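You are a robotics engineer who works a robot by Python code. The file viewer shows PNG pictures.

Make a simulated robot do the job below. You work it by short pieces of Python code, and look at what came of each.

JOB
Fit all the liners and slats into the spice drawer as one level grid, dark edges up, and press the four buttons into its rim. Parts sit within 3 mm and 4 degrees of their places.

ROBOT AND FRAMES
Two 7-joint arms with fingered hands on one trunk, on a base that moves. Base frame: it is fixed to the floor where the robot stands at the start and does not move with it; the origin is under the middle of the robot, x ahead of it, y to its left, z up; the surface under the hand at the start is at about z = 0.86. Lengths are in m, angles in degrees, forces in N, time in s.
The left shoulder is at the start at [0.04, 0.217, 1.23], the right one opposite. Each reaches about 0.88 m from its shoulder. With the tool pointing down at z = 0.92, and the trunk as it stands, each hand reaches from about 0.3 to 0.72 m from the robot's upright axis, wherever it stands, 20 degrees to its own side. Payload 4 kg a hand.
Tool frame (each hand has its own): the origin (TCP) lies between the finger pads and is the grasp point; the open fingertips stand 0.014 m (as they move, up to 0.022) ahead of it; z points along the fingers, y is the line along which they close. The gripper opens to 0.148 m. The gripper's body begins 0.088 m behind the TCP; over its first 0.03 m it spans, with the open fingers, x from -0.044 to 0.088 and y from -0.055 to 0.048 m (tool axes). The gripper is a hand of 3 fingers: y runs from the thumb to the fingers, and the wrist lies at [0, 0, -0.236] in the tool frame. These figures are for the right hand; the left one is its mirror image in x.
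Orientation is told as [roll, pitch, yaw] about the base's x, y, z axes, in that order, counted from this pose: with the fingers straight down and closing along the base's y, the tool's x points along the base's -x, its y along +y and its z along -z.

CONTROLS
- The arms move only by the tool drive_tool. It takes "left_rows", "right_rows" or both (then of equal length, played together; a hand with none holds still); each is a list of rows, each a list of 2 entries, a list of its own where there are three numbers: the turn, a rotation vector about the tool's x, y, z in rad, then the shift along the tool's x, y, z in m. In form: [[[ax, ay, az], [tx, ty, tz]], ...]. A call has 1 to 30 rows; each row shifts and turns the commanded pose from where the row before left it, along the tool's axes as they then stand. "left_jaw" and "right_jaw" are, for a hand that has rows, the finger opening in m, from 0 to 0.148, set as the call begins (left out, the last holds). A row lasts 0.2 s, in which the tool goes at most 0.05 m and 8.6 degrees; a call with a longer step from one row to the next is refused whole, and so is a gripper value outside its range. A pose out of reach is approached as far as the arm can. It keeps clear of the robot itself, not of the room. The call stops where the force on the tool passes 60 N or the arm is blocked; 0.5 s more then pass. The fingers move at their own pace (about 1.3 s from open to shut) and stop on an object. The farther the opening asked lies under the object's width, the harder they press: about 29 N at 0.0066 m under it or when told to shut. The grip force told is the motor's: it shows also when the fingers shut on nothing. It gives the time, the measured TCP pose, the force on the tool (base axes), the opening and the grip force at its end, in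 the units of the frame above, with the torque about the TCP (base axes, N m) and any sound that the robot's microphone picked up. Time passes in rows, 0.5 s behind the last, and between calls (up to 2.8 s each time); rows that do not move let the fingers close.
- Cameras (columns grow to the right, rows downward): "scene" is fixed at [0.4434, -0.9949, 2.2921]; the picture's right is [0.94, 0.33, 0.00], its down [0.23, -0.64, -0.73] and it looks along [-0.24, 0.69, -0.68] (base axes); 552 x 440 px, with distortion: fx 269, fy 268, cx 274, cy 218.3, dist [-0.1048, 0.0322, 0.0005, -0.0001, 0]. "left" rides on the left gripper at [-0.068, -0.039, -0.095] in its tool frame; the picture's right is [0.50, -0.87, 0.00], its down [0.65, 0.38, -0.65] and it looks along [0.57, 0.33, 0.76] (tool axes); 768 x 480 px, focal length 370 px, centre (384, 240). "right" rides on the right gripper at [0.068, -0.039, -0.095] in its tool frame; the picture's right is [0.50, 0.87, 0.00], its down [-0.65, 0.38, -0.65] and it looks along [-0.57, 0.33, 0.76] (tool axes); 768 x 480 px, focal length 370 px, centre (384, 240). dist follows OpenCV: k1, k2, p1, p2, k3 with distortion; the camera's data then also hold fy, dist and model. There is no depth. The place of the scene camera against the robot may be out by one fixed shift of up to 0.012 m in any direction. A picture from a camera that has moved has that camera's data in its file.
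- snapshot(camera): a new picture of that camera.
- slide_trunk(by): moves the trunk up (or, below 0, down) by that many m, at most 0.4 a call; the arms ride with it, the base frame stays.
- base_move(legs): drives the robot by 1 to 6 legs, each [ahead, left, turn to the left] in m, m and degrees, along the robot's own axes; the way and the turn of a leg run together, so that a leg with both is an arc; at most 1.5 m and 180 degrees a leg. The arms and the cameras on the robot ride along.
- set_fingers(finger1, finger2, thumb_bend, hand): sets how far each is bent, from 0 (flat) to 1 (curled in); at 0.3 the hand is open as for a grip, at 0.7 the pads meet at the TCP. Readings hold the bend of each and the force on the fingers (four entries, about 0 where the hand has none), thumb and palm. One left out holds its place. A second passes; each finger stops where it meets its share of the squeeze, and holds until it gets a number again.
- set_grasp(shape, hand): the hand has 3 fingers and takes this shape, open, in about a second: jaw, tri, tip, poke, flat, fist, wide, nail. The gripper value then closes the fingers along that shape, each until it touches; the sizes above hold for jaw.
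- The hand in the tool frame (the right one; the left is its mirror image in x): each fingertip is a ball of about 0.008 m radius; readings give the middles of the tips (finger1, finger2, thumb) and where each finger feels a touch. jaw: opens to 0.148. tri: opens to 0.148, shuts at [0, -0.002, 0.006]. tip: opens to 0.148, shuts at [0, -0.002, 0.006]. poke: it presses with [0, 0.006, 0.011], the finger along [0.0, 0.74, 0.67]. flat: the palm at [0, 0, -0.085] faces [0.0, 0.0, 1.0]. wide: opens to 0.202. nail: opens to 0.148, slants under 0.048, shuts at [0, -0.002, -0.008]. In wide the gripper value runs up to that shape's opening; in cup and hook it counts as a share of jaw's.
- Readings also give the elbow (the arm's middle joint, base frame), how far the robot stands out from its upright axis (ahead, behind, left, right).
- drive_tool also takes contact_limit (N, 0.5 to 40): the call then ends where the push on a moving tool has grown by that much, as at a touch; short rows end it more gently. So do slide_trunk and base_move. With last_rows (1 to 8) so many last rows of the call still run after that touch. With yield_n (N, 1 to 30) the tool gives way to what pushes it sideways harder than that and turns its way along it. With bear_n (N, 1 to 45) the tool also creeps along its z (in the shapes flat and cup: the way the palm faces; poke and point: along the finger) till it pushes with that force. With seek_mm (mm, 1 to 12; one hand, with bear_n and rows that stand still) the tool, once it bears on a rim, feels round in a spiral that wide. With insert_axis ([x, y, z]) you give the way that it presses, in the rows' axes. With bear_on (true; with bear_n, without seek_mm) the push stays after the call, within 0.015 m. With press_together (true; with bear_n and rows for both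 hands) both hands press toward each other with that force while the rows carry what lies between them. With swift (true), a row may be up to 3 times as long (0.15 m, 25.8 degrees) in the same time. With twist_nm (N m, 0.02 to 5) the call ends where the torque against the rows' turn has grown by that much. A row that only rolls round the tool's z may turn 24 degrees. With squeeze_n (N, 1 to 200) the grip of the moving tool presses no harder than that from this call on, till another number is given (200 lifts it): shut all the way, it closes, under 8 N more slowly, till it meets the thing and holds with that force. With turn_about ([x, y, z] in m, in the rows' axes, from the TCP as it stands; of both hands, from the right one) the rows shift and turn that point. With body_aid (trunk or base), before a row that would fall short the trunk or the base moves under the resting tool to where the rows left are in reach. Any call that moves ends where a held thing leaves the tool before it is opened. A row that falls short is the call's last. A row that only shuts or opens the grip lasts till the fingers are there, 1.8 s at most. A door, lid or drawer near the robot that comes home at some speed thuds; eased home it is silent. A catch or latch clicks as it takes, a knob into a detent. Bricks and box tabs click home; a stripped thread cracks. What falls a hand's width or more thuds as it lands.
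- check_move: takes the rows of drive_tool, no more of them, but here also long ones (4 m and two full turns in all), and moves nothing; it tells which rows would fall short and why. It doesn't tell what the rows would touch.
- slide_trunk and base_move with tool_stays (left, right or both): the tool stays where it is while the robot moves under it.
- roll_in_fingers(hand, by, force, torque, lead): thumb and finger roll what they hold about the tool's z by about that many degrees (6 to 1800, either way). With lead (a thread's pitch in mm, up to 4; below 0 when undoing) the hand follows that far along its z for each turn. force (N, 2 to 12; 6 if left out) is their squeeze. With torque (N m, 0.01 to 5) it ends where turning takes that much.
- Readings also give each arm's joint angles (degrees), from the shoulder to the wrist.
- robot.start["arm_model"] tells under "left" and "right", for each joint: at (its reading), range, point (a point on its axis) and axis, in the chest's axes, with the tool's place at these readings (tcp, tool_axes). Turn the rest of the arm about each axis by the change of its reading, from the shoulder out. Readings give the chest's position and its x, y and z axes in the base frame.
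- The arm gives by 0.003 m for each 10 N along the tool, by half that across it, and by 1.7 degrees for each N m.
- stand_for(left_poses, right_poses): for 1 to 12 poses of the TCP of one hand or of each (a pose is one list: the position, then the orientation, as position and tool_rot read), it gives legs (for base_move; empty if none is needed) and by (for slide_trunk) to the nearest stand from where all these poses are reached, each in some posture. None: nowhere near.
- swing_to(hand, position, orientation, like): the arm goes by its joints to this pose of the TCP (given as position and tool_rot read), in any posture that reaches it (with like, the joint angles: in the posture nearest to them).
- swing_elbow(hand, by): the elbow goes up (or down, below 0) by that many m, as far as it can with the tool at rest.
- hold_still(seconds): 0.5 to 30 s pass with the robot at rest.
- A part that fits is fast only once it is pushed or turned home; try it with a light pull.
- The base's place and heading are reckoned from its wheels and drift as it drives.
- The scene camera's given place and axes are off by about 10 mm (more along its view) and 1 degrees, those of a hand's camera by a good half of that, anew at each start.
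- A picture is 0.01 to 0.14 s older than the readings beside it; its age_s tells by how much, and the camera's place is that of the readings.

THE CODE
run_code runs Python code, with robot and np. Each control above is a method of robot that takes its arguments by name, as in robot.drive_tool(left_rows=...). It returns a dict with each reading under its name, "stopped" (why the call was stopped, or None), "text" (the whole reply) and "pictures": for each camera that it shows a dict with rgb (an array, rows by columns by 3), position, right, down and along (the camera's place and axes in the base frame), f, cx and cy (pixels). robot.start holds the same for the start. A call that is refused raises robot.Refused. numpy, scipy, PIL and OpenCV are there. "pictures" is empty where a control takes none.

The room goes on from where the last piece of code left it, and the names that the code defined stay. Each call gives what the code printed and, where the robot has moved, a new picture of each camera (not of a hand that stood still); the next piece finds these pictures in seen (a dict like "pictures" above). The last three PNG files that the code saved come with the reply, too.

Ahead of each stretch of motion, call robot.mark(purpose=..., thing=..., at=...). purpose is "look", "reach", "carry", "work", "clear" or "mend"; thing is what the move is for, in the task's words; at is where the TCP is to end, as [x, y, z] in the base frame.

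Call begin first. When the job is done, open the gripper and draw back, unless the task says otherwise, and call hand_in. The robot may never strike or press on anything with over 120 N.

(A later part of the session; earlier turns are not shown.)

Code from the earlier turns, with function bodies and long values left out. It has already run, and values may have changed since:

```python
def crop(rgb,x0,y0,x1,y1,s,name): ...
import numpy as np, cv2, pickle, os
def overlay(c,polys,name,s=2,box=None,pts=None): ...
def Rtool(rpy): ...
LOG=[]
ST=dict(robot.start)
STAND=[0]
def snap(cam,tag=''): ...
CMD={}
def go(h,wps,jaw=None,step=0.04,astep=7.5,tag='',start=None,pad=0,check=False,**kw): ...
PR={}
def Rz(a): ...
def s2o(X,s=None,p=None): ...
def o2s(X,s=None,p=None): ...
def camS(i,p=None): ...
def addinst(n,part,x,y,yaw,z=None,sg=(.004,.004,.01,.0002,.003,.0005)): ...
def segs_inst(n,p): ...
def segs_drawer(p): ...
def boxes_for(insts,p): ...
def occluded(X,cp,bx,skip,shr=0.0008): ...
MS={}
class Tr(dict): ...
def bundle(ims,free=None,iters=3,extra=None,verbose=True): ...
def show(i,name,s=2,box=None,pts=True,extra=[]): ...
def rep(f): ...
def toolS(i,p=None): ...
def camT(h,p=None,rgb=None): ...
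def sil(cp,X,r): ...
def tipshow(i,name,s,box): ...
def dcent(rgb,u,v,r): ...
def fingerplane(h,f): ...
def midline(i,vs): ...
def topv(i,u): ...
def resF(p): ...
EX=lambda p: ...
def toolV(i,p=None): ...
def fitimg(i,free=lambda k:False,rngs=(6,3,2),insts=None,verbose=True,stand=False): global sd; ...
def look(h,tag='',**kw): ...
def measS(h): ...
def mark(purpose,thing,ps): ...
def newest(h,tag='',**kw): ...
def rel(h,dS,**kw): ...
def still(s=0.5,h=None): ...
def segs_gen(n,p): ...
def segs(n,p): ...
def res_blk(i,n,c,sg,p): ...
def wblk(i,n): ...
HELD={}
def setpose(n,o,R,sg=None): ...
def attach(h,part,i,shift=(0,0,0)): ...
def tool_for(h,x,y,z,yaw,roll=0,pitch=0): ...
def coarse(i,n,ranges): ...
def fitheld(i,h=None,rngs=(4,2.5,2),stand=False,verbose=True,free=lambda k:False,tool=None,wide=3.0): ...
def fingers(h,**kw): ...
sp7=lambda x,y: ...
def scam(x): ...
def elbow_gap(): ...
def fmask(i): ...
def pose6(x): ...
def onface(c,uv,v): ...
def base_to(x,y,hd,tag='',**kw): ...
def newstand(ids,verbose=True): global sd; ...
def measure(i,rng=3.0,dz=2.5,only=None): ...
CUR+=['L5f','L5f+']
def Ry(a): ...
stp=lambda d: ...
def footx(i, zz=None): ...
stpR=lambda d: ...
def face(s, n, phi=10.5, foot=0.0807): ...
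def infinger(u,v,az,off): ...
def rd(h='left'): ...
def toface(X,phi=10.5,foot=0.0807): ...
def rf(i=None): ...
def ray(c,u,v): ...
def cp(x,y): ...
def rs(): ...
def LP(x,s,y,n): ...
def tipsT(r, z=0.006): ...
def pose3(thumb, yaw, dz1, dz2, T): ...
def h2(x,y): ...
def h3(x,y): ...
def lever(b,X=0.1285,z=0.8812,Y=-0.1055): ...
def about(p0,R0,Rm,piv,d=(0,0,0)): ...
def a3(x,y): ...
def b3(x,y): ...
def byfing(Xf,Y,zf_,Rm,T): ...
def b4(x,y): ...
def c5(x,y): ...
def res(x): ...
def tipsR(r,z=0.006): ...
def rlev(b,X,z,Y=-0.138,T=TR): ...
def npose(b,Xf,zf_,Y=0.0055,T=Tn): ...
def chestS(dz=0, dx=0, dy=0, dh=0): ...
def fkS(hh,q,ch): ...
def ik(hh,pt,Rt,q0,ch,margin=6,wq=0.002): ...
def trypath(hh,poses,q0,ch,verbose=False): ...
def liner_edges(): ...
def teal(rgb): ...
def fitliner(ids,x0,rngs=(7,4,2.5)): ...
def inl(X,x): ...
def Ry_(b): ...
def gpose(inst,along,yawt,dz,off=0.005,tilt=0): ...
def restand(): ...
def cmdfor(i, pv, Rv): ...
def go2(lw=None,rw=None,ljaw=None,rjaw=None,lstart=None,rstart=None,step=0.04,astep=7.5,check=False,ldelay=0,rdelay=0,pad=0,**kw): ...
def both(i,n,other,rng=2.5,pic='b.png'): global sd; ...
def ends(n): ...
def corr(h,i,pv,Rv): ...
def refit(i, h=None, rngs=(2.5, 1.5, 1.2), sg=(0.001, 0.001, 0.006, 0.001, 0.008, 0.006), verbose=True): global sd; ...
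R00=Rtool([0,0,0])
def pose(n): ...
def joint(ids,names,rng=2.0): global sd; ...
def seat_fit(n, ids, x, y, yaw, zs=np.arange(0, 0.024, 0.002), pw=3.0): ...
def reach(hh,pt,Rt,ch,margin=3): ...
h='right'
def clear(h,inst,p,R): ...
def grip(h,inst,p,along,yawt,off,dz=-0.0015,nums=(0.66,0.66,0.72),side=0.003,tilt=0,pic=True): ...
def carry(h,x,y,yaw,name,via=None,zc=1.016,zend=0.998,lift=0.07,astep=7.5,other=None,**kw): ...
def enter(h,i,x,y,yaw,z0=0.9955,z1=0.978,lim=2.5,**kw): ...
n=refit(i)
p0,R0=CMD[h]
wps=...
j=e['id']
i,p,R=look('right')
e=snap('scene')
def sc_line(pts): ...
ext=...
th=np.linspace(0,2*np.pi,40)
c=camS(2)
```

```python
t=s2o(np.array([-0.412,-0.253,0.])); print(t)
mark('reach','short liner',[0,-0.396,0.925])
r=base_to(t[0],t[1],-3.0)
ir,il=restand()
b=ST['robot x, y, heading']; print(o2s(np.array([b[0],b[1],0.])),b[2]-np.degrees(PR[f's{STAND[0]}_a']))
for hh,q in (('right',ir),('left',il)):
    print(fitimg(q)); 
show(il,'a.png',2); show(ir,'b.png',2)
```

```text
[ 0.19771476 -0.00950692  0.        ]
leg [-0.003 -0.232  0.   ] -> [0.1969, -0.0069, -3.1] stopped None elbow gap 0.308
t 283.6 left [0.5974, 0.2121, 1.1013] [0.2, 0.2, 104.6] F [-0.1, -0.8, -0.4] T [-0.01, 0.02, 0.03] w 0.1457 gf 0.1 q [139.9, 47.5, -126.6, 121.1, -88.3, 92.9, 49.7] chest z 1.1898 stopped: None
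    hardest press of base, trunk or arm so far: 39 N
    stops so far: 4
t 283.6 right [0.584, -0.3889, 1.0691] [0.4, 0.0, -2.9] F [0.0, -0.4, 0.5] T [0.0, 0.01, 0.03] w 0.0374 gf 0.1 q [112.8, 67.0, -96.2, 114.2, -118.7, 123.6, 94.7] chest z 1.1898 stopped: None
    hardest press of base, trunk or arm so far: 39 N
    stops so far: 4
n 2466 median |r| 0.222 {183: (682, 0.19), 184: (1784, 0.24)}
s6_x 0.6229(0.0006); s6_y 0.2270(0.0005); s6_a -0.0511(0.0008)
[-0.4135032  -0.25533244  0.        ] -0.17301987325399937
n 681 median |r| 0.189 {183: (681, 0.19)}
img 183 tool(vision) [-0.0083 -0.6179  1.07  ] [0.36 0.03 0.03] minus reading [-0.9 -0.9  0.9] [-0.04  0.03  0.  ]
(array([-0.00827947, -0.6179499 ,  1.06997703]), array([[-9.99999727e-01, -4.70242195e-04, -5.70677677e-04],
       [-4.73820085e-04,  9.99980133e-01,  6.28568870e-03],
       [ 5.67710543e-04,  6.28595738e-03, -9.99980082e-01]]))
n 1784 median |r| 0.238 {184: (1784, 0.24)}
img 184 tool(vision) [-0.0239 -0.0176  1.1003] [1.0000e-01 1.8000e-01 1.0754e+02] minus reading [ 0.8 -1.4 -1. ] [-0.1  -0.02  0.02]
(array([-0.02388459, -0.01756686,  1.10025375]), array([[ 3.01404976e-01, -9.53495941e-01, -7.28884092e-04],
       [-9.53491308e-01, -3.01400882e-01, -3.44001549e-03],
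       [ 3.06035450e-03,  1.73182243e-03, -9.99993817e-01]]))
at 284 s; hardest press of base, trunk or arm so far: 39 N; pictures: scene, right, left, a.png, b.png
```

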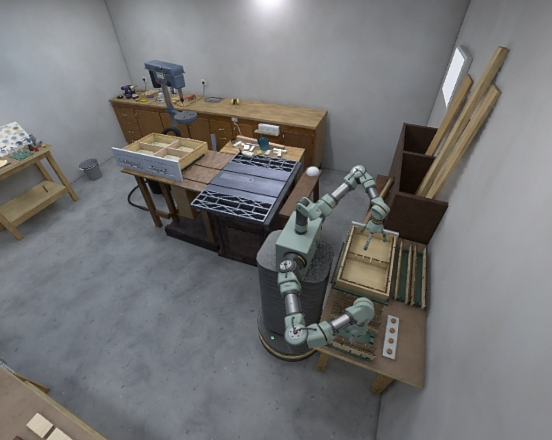

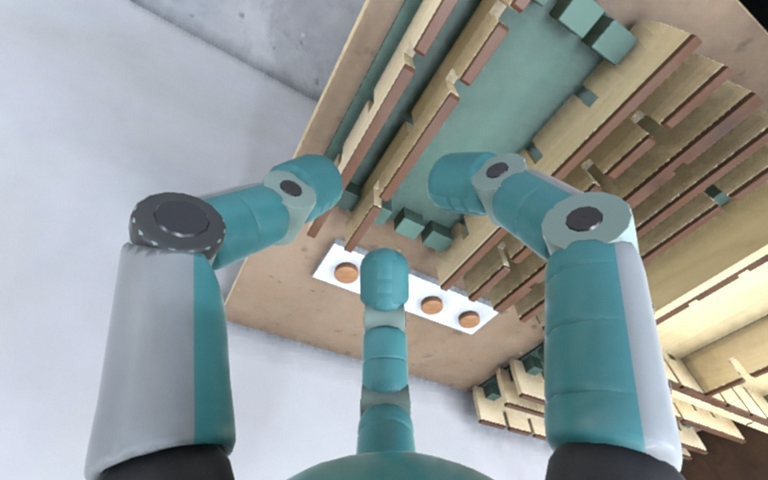

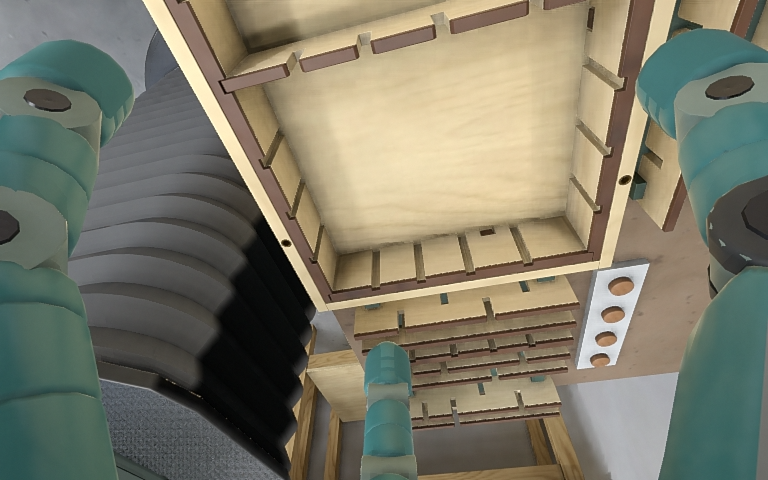

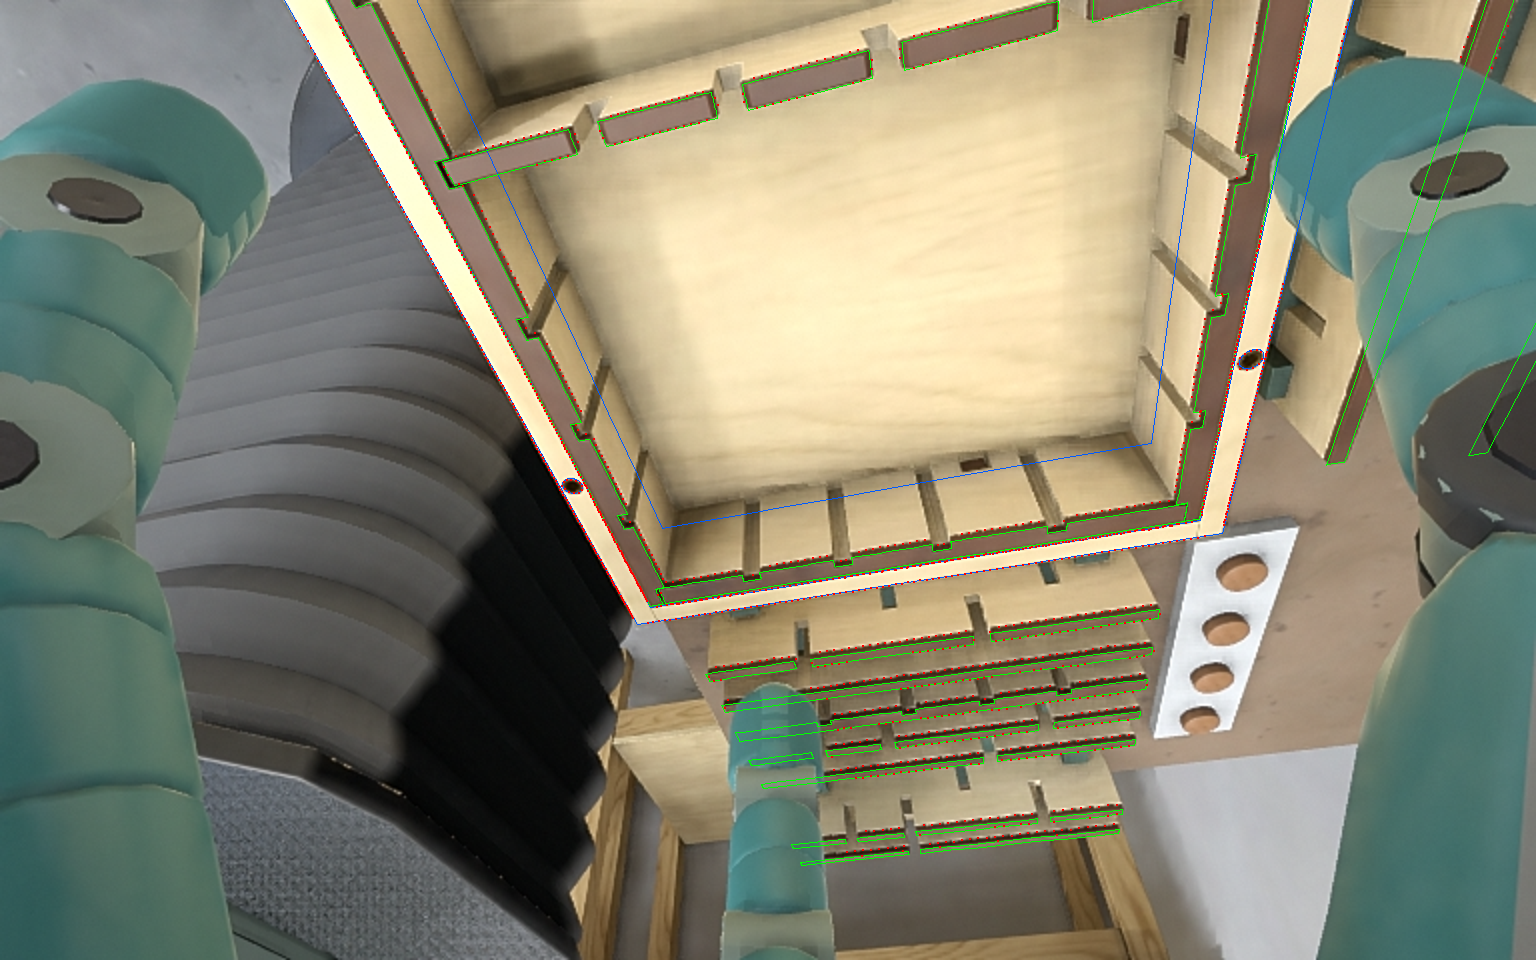

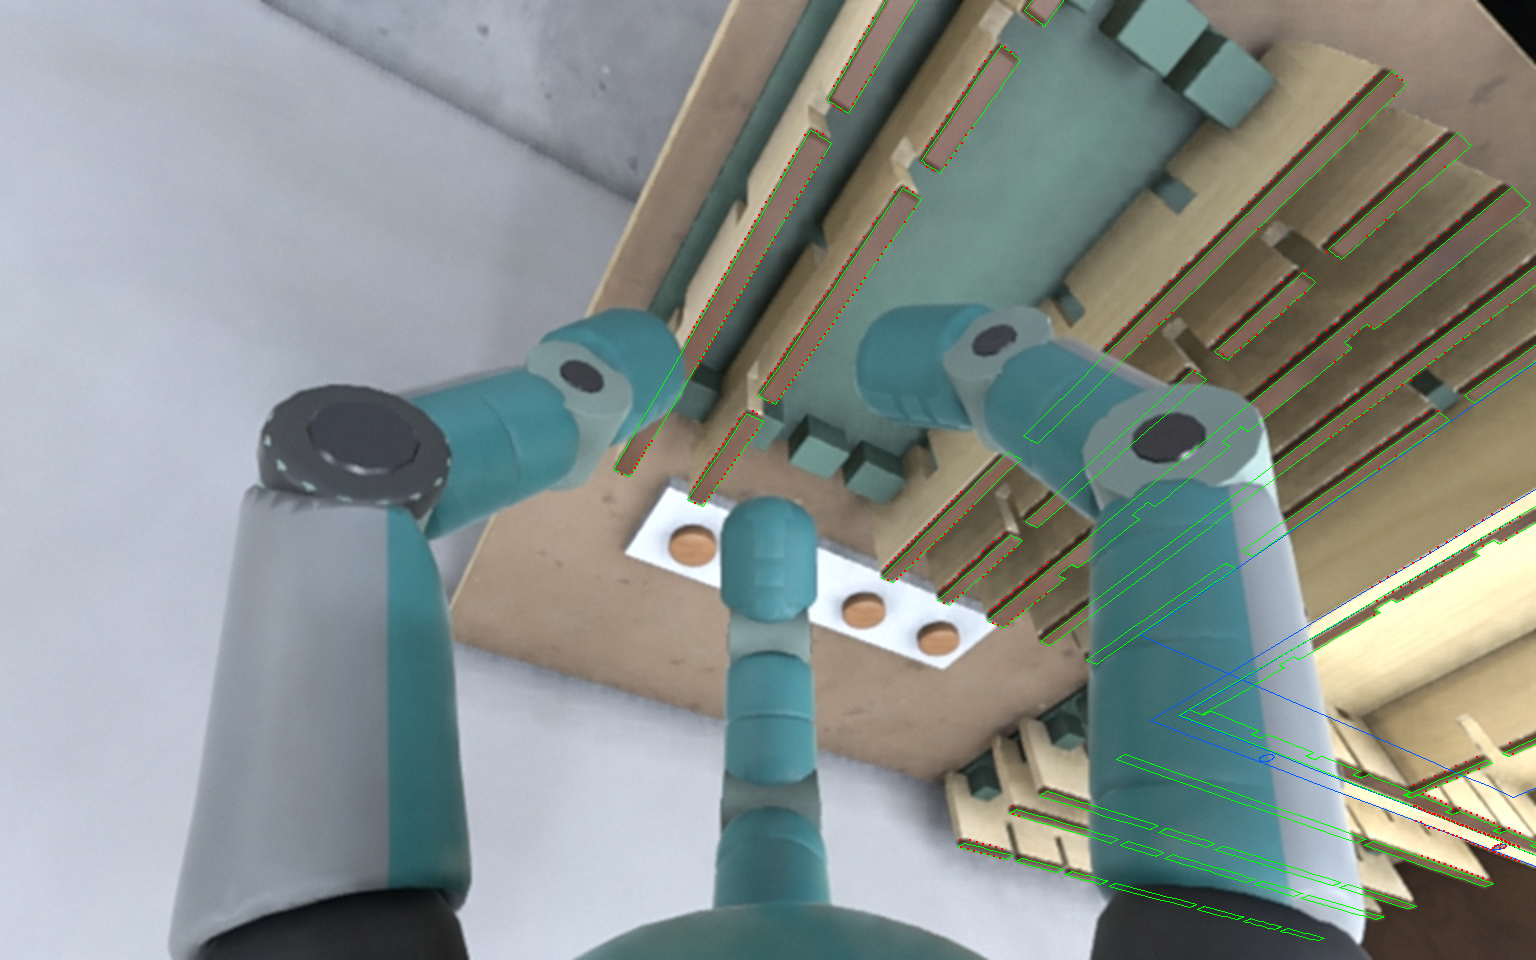

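```python
CMD['right']=toolV(ir); CMD['left']=toolV(il); h='left'
pg,Rg=gpose('S7',0.001,180,0.0,off=0.0048); print(pg)
wps=[(np.array([-0.005,-0.30,1.02]),Rtool([0,0,165]),0.04),(pg+[0,0.02,0.06],Rtool([0,0,178]),0.035),(pg+[0,0,0.033],Rg,0.02)]
r=go(h,wps,start=CMD[h],astep=8.2,check=True)
if 'every row' in r['text']:
    r=go(h,wps,start=CMD[h],astep=8.2,jaw=0.025,squeeze_n=29)
    i,p,R=look(h,free=lambda k:k in('S7.x','S7.y','S7.yaw')); show(i,'a.png',2); pose('S7'); rd(h); print(CMD[h][0]-p); clear(h,'S7',p,R)
```

```text
[ 0.00118136 -0.39642139  0.9249905 ]
13 every row is in reach
left fingertips at the last pose, as now bent (base frame): [[0.531, -0.203, 0.953], [0.672, -0.21, 0.953], [0.607, -0.086, 0.953]]
t 286.6 left [0.6066, -0.1668, 0.9582] [0.1, -0.1, 177.1] F [-0.7, 0.1, -0.7] T [0.0, 0.02, -0.01] w 0.0263 gf 0.2 q [111.0, -10.8, -114.8, 87.2, -86.8, 75.4, 156.7] chest z 1.1902 stopped: None
    left joints allow a turn about the tool's z of: [320.0, -20.0]
    hardest press of base, trunk or arm so far: 39 N
    stops so far: 4
n 764 median |r| 0.188 {185: (764, 0.19)}
img 185 tool(vision) [ 0.0031 -0.3939  0.9576] [ 4.0000e-02 -1.0000e-01  1.7992e+02] minus reading [-0.7  0.2 -0.6] [-6.000e-02  0.000e+00  3.599e+02]
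S7 [ 4.000e-04 -3.916e-01  9.250e-01] yaw/roll/pitch [1.7991e+02 8.0000e-02 1.0000e-02]
tips [[-0.0179, 0.0096, 0.0065], [0.0179, 0.0101, 0.0059], [0.0002, -0.0197, 0.0058]] w 0.0263 ff [0.0, 0.0, 0.1, 0.0, 0.1, 0.0] bend [0.63, 0.63, 0.63]
[-0.00195305 -0.00248302  0.00042904]
  tip along 15.2  gap -2.1  height 26.1
  tip along -20.6  gap -1.6  height 26.6
  tip along -2.9  gap 3.4  height 26.8
at 287 s; hardest press of base, trunk or arm so far: 39 N; pictures: scene, left, a.png
```

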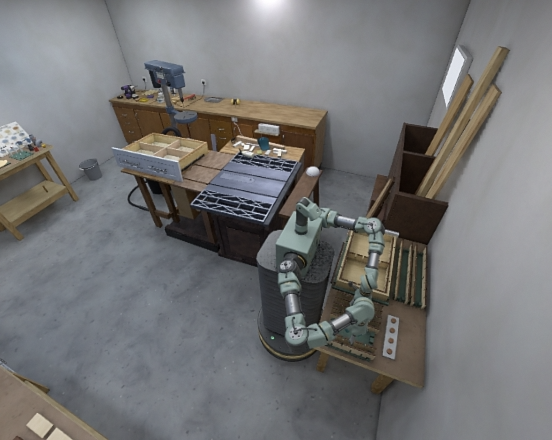

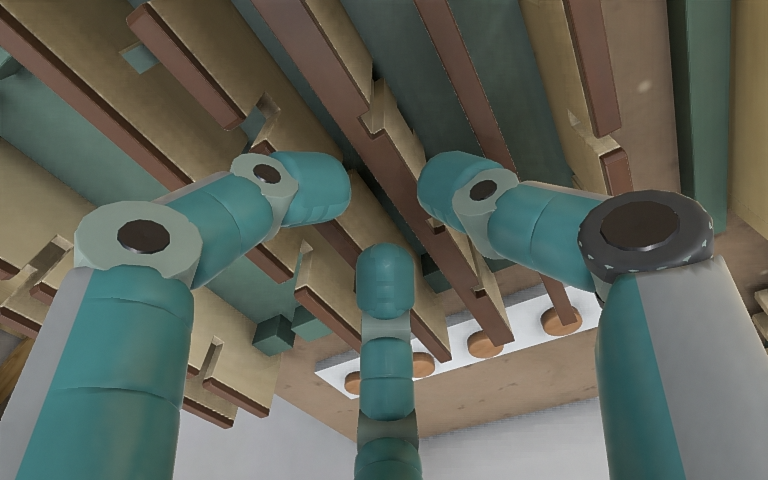

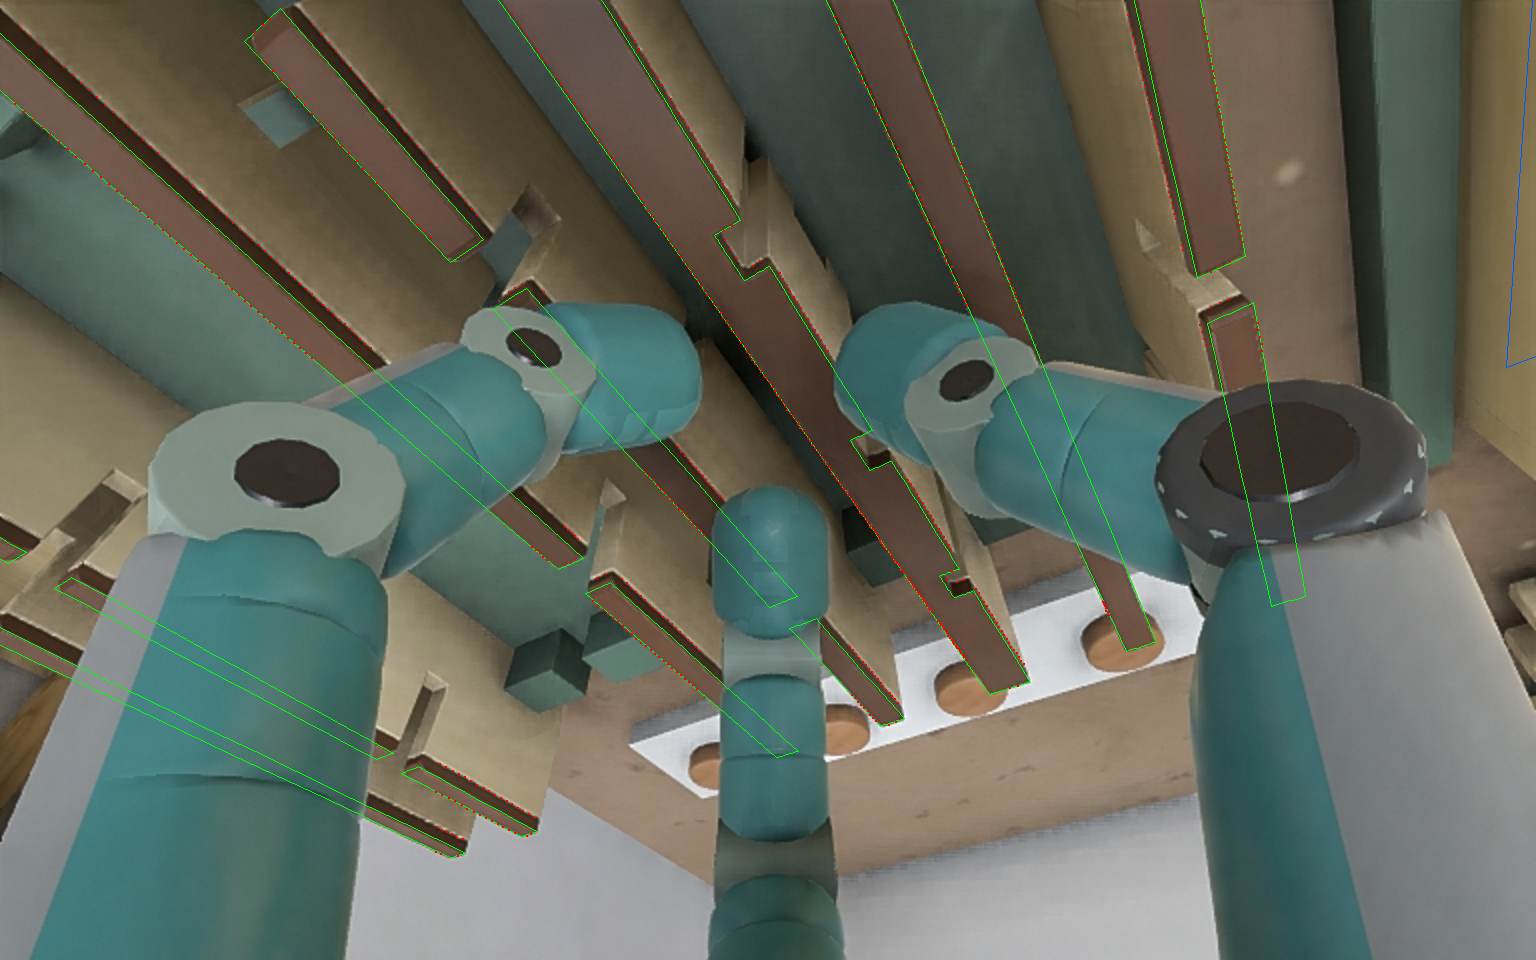

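```python
i,n=grip(h,'S7',p,0.0005,180,0.0048,dz=-0.002,nums=(0.65,0.65,0.70),side=0.003)
```

```text
t 288.7 left [0.6018, -0.1676, 0.926] [0.1, 0.0, 177.0] F [0.5, 0.8, 1.1] T [0.01, 0.01, 0.03] w 0.0259 gf 0.1 q [108.4, -12.0, -117.7, 87.8, -88.0, 71.3, 160.0] chest z 1.1903 stopped: None
    left joints allow a turn about the tool's z of: [330.0, -10.0]
    hardest press of base, trunk or arm so far: 39 N
    stops so far: 4
tips [[-0.0179, 0.0096, 0.0065], [0.0179, 0.0101, 0.0059], [0.0002, -0.0197, 0.0058]] w 0.0259 ff [0.2, 0.1, 0.0, 0.0, 0.0, 0.0] bend [0.63, 0.63, 0.63]
t 290.1 left [0.6016, -0.1677, 0.9264] [0.0, 0.0, 177.0] F [0.6, 1.3, 1.3] T [0.07, -0.02, 0.01] w 0.0123 gf 19.3 q [108.4, -12.1, -117.7, 87.7, -87.8, 71.4, 159.9] chest z 1.1903 stopped: None
    hardest press of base, trunk or arm so far: 39 N
    stops so far: 4
   tips [[-0.0153, 0.009, 0.0061], [0.0166, 0.0084, 0.0055], [-0.001, -0.0125, 0.0073]] ff [9.4, 9.6, 0.0, 0.0, 19.9, 0.0] bend [0.64, 0.64, 0.69] [[-0.0159, 0.0039, 0.0057], [0.0165, 0.0038, 0.0055], [0.0003, -0.0086, 0.008]]
  coarse 0.41 (array([-0.25, -0.7 ]), 0) 0.5 [0.2 0.6] [ 0.    -0.001  0.   ]
n 671 median |r| 0.241 {186: (671, 0.24)}
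img 186 tool(vision) [-0.0015 -0.3956  0.9236] [3.3000e-01 2.0000e-02 1.7987e+02] minus reading [-0.3 -0.4 -2.8] [ 0.33  0.02 -0.06]
  held S7h186 at [ 3.000e-04 -3.942e-01  9.234e-01] yaw/roll/pitch [180.    -0.64   0.19] sd [0.16, 0.09, 0.23, 0.05, 0.08, 0.1] in tool [ 0.0018 -0.0015  0.0002] n [179, 147]
at 290 s; hardest press of base, trunk or arm so far: 39 N; pictures: scene, left, a.png
```

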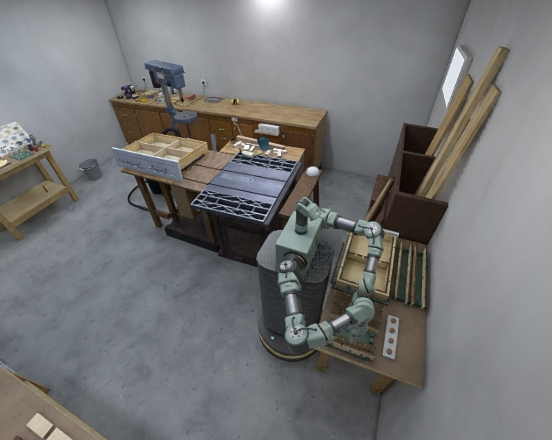

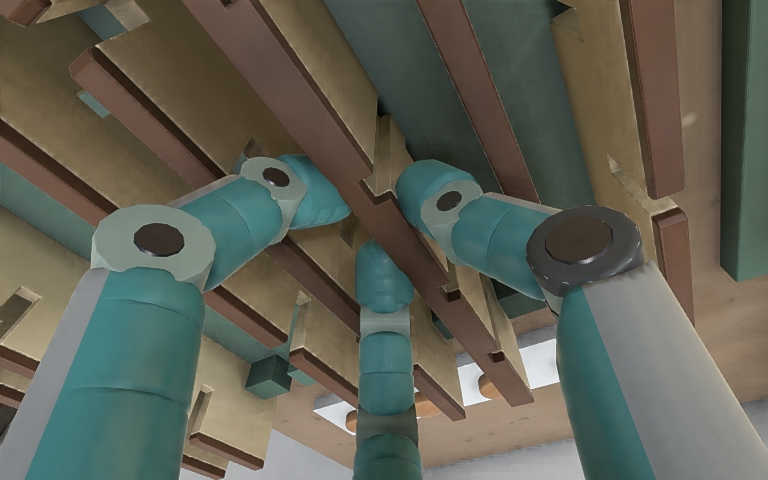

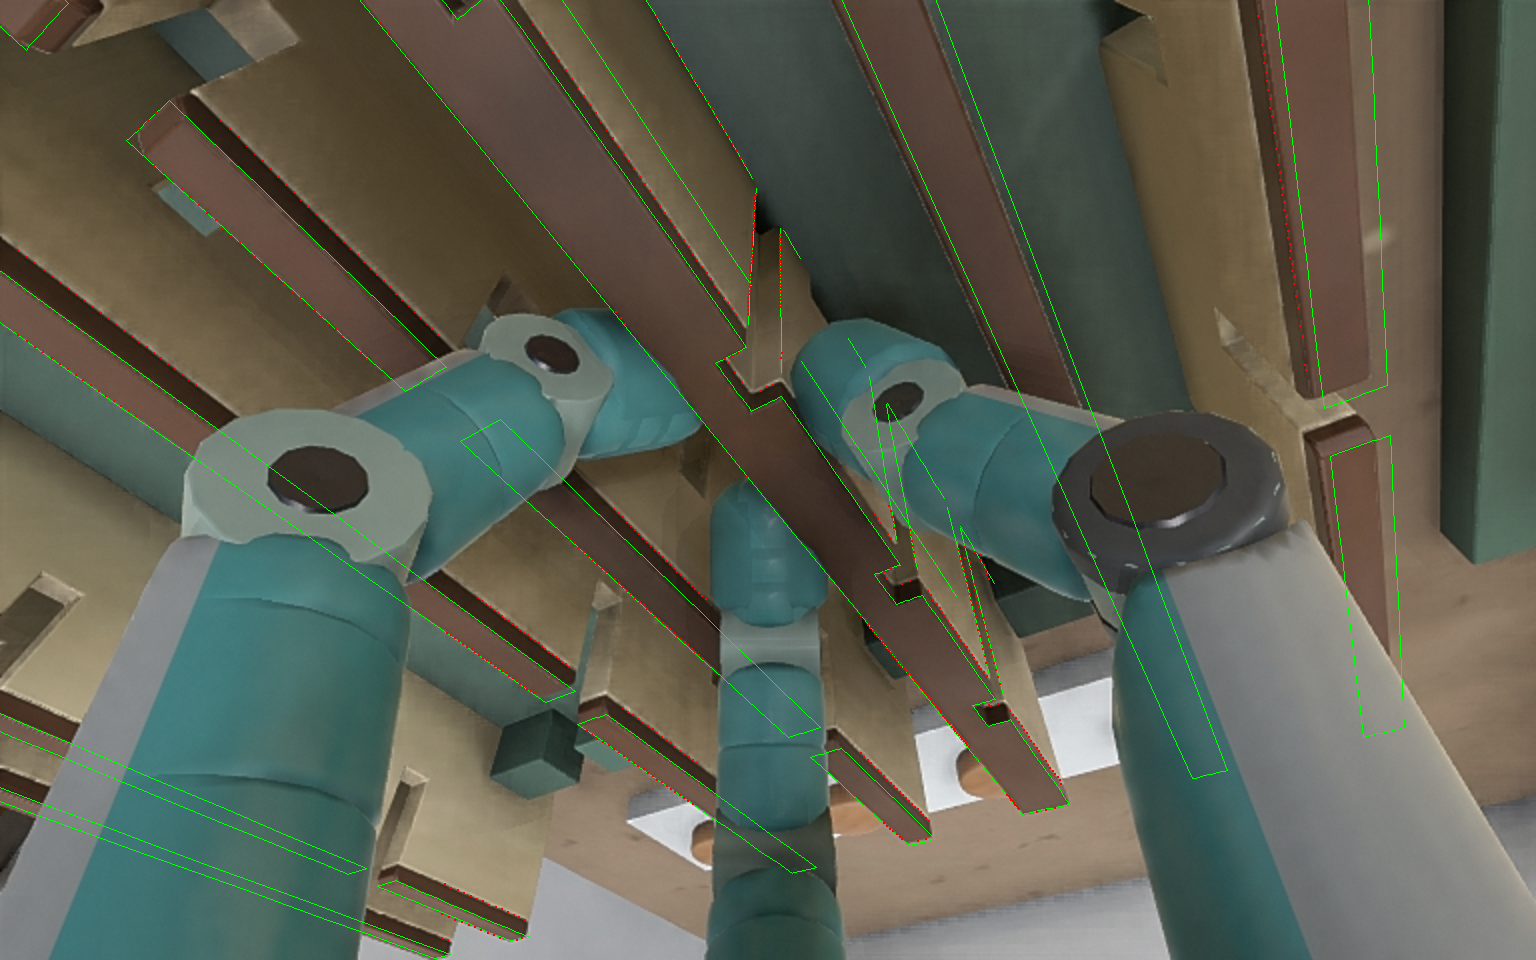

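```python
p0,R0=CMD[h]
def spin(R,deg): return R@Rz(-np.radians(deg))   # turn about the tool's z so that yaw grows by deg
via=[(np.array([0.0,-0.36,1.018]),spin(R0,-12),0.04),(np.array([0.0,0.10,1.018]),spin(R0,-100),0.04)]
via=[(np.array([0.0,-0.36,1.018]),spin(R0,-12),0.04),(np.array([0.0,-0.13,1.018]),spin(R0,-96),0.04),(np.array([0.0,0.10,1.018]),spin(R0,-180),0.04)]
try:
    i,n=carry(h,0,0.2328,0,'short liner',via=via,astep=12.1)
except robot.Refused as ex: print('refused',ex)
```

```text
refused row 7 steps farther than a row can; nothing moved
at 290 s; hardest press of base, trunk or arm so far: 39 N; pictures: scene
```

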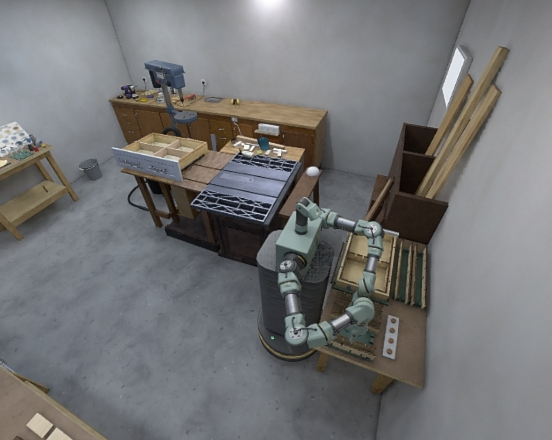

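```python
def carry_turn(h,x,y,yaw,name,turn,zc=1.019,zend=0.998,lift=0.07,first=None,back=0.025,check=False,mid=None):
    p0,R0=CMD[h]
    pv,Rv=tool_for(h,x,y,zend,yaw); u=pv-p0; u[2]=0; D=np.linalg.norm(u); u/=D
    a=p0+u*0.015; a[2]=pv[2]+zc-zend-0.004
    b=pv-u*back; b[2]=pv[2]+zc-zend-0.004
    rest=turn-np.sign(turn)*8; Ra=spin(R0,np.sign(turn)*8)
    m=(a+b)/2 if mid is None else np.array(mid,float); m[2]=a[2]+0.004
    nr=int(np.ceil(abs(rest)/8.4)); n1=nr//2
    wps=[(p0+[0,0,0.008],R0,0.008),(p0+[0,0,lift],R0,0.021),(a,Ra,0.04),(m,spin(Ra,rest*n1/nr),0.045),(b,Rv,0.045),(pv-u*0.005+[0,0,0.007],Rv,0.03),(pv,Rv,0.012)]
    if check: return go(h,wps,start=(p0,R0),astep=8.55,check=True)
    mark('carry',name,pv-[0,0,0.055])
    r=go(h,wps,start=(p0,R0),astep=8.55); rd(h)
    e=snap(h); i=e['id']; n=fitheld(i); show(i,'a.png',2); ends(n)
    return i,n
r=carry_turn(h,0,0.2328,0,'short liner',-180,check=True)
if 'every row' in r['text']: i,n=carry_turn(h,0,0.2328,0,'short liner',-180); print(elbow_gap())
```

```text
28 every row is in reach
left fingertips at the last pose, as now bent (base frame): [[0.653, 0.472, 0.992], [0.621, 0.473, 0.992], [0.636, 0.451, 0.989]]
t 297.0 left [0.636, 0.4617, 0.9969] [0.8, 0.2, -2.9] F [0.4, -0.2, -1.6] T [0.04, 0.01, -0.01] w 0.0115 gf 19.5 q [123.3, 76.5, -122.8, 100.9, -118.0, 107.7, -101.9] chest z 1.1909 stopped: None
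    left joints allow a turn about the tool's z of: [70.0, -280.0]
    hardest press of base, trunk or arm so far: 39 N
    stops so far: 4
tips [[-0.0145, 0.009, 0.0061], [0.0152, 0.0091, 0.0065], [-0.001, -0.0125, 0.0073]] w 0.0115 ff [9.5, 9.5, 0.0, 0.1, 19.2, 0.1] bend [0.65, 0.65, 0.69]
left_touch: [[-0.0153, 0.0045, 0.0072], [0.015, 0.0042, 0.0071], [0.0003, -0.0076, 0.0084]]
  coarse 0.57 (array([-0.25, -0.2 ]), -0.0005) 0.59 [0.2 0.3] [ 0.0004 -0.001  -0.001 ]
n 412 median |r| 0.107 {187: (412, 0.11)}
img 187 tool(vision) [-2.000e-04  2.337e-01  9.960e-01] [ 0.83  0.22 -0.  ] minus reading [-1.3 -1.4 -0.9] [ 0.03  0.02 -0.03]
  held S7h187 at [-0.0018  0.2313  0.9955] yaw/roll/pitch [-0.03  3.83  0.26] sd [0.57, 0.2, 0.47, 0.08, 0.09, 0.12] in tool [ 0.0016 -0.0024  0.0005] n [139, 164]
bottom ends [-0.134   0.2354  0.9362] [0.1297 0.2353 0.935 ]
0.332
at 297 s; hardest press of base, trunk or arm so far: 39 N; pictures: scene, left, a.png
```

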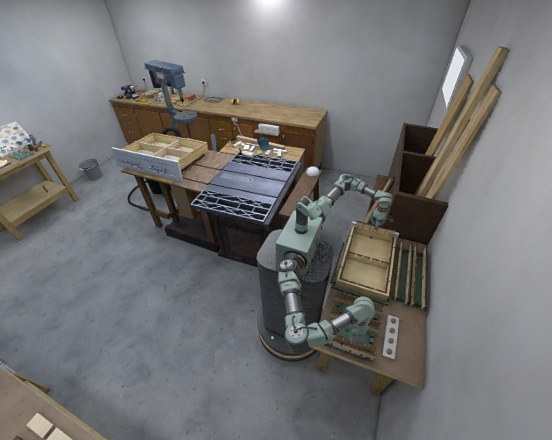

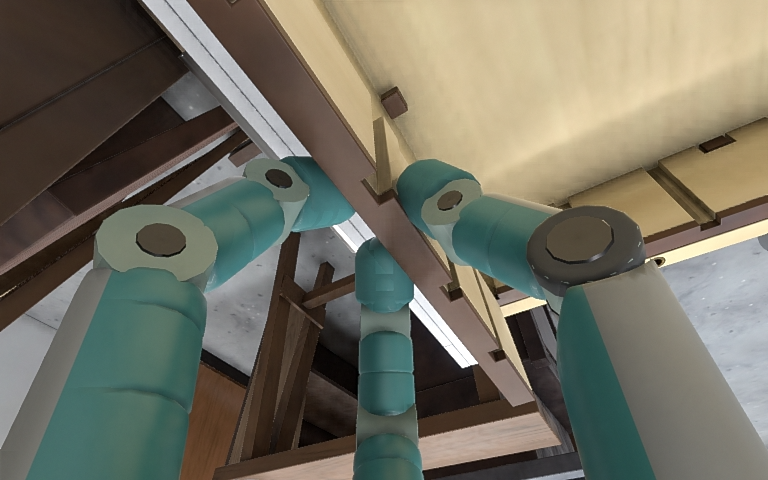

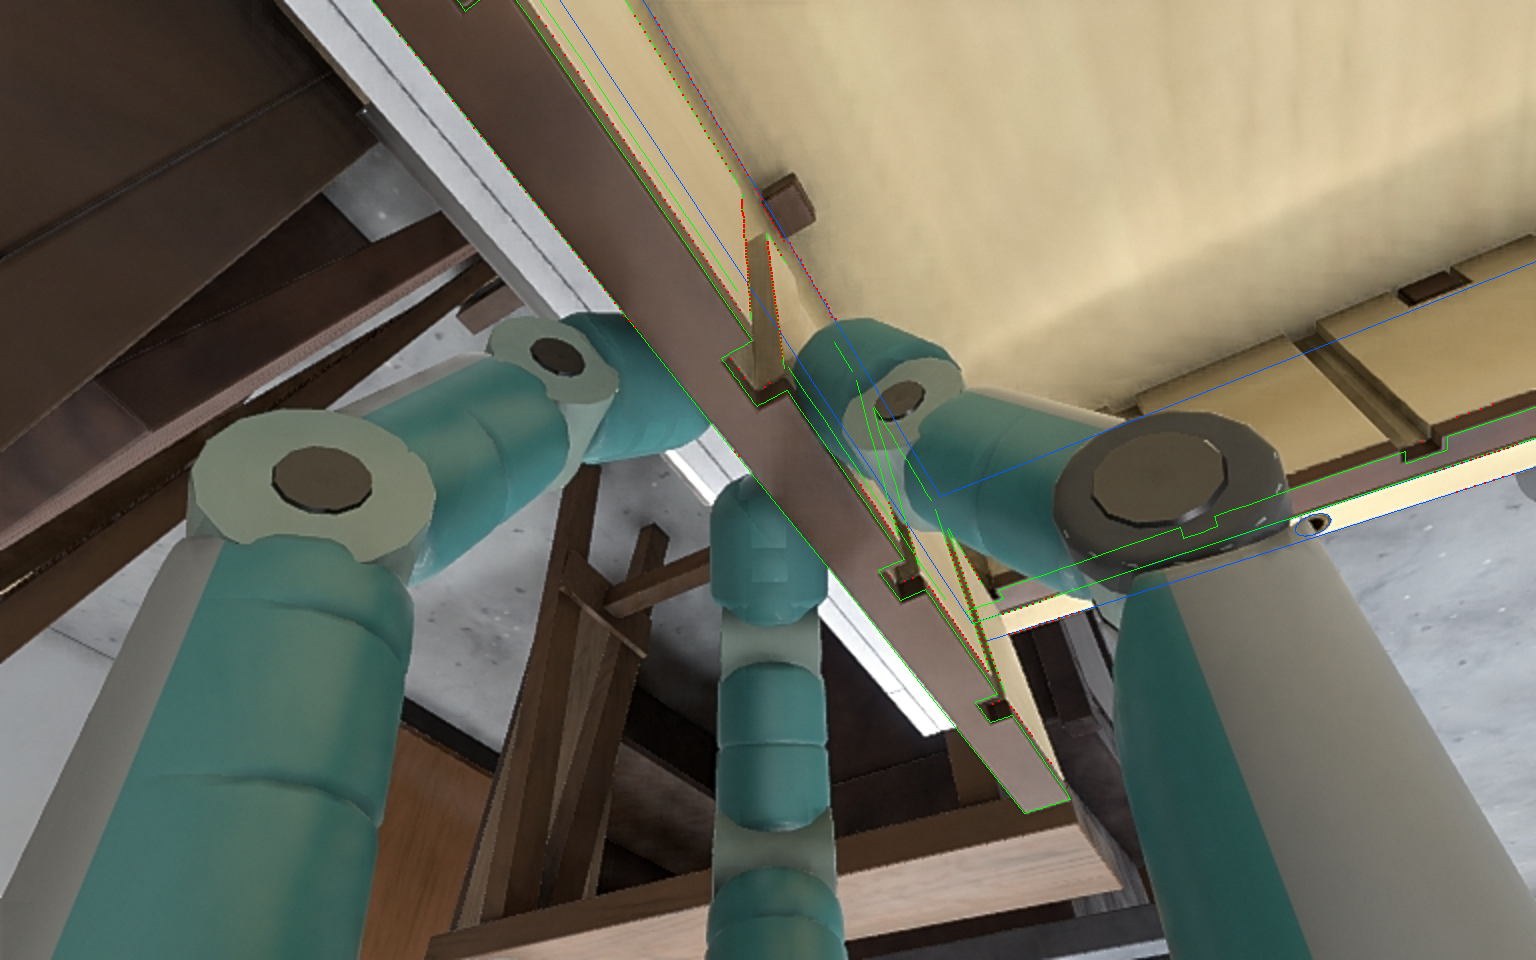

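```python
show(i,'b.png',5,box=(470,100,768,340))
print({k:len(v) for k,v in MS[i].items()})
i,n,r=enter(h,i,0.0002,0.2326,0,z0=0.995,z1=0.978,lim=3)
```

```text
{'D': 99, 'P2': 10, 'S7h187': 139, 'S7h187+': 164}
t 299.1 left [0.6373, 0.4639, 0.9815] [-3.0, -0.1, -2.9] F [0.3, 0.4, -2.2] T [-0.01, 0.04, -0.01] w 0.0115 gf 19.3 q [120.1, 77.7, -121.8, 98.2, -113.8, 103.2, -103.5] chest z 1.1909 stopped: None
    left joints allow a turn about the tool's z of: [70.0, -280.0]
    hardest press of base, trunk or arm so far: 39 N
    stops so far: 4
tips [[-0.0145, 0.009, 0.0061], [0.0152, 0.0091, 0.0065], [-0.001, -0.0125, 0.0073]] w 0.0115 ff [9.5, 9.5, 0.0, 0.0, 19.0, 0.0] bend [0.65, 0.65, 0.69]
left_touch: [[-0.0156, 0.0041, 0.0071], [0.0149, 0.0046, 0.007], [0.0, -0.008, 0.0078]]
n 339 median |r| 0.090 {188: (339, 0.09)}
img 188 tool(vision) [0.0022 0.2363 0.98  ] [-3.15 -0.21  0.18] minus reading [-0.1 -1.  -1.5] [-0.15 -0.11  0.16]
  held S7h188 at [6.000e-04 2.338e-01 9.796e-01] yaw/roll/pitch [ 0.16 -0.08 -0.2 ] in tool [ 0.0016 -0.0024  0.0004] n [139, 163]
bottom ends [-0.131   0.2334  0.9192] [0.1326 0.2341 0.9201]
at 299 s; hardest press of base, trunk or arm so far: 39 N; pictures: scene, left, b.png, a.png
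```

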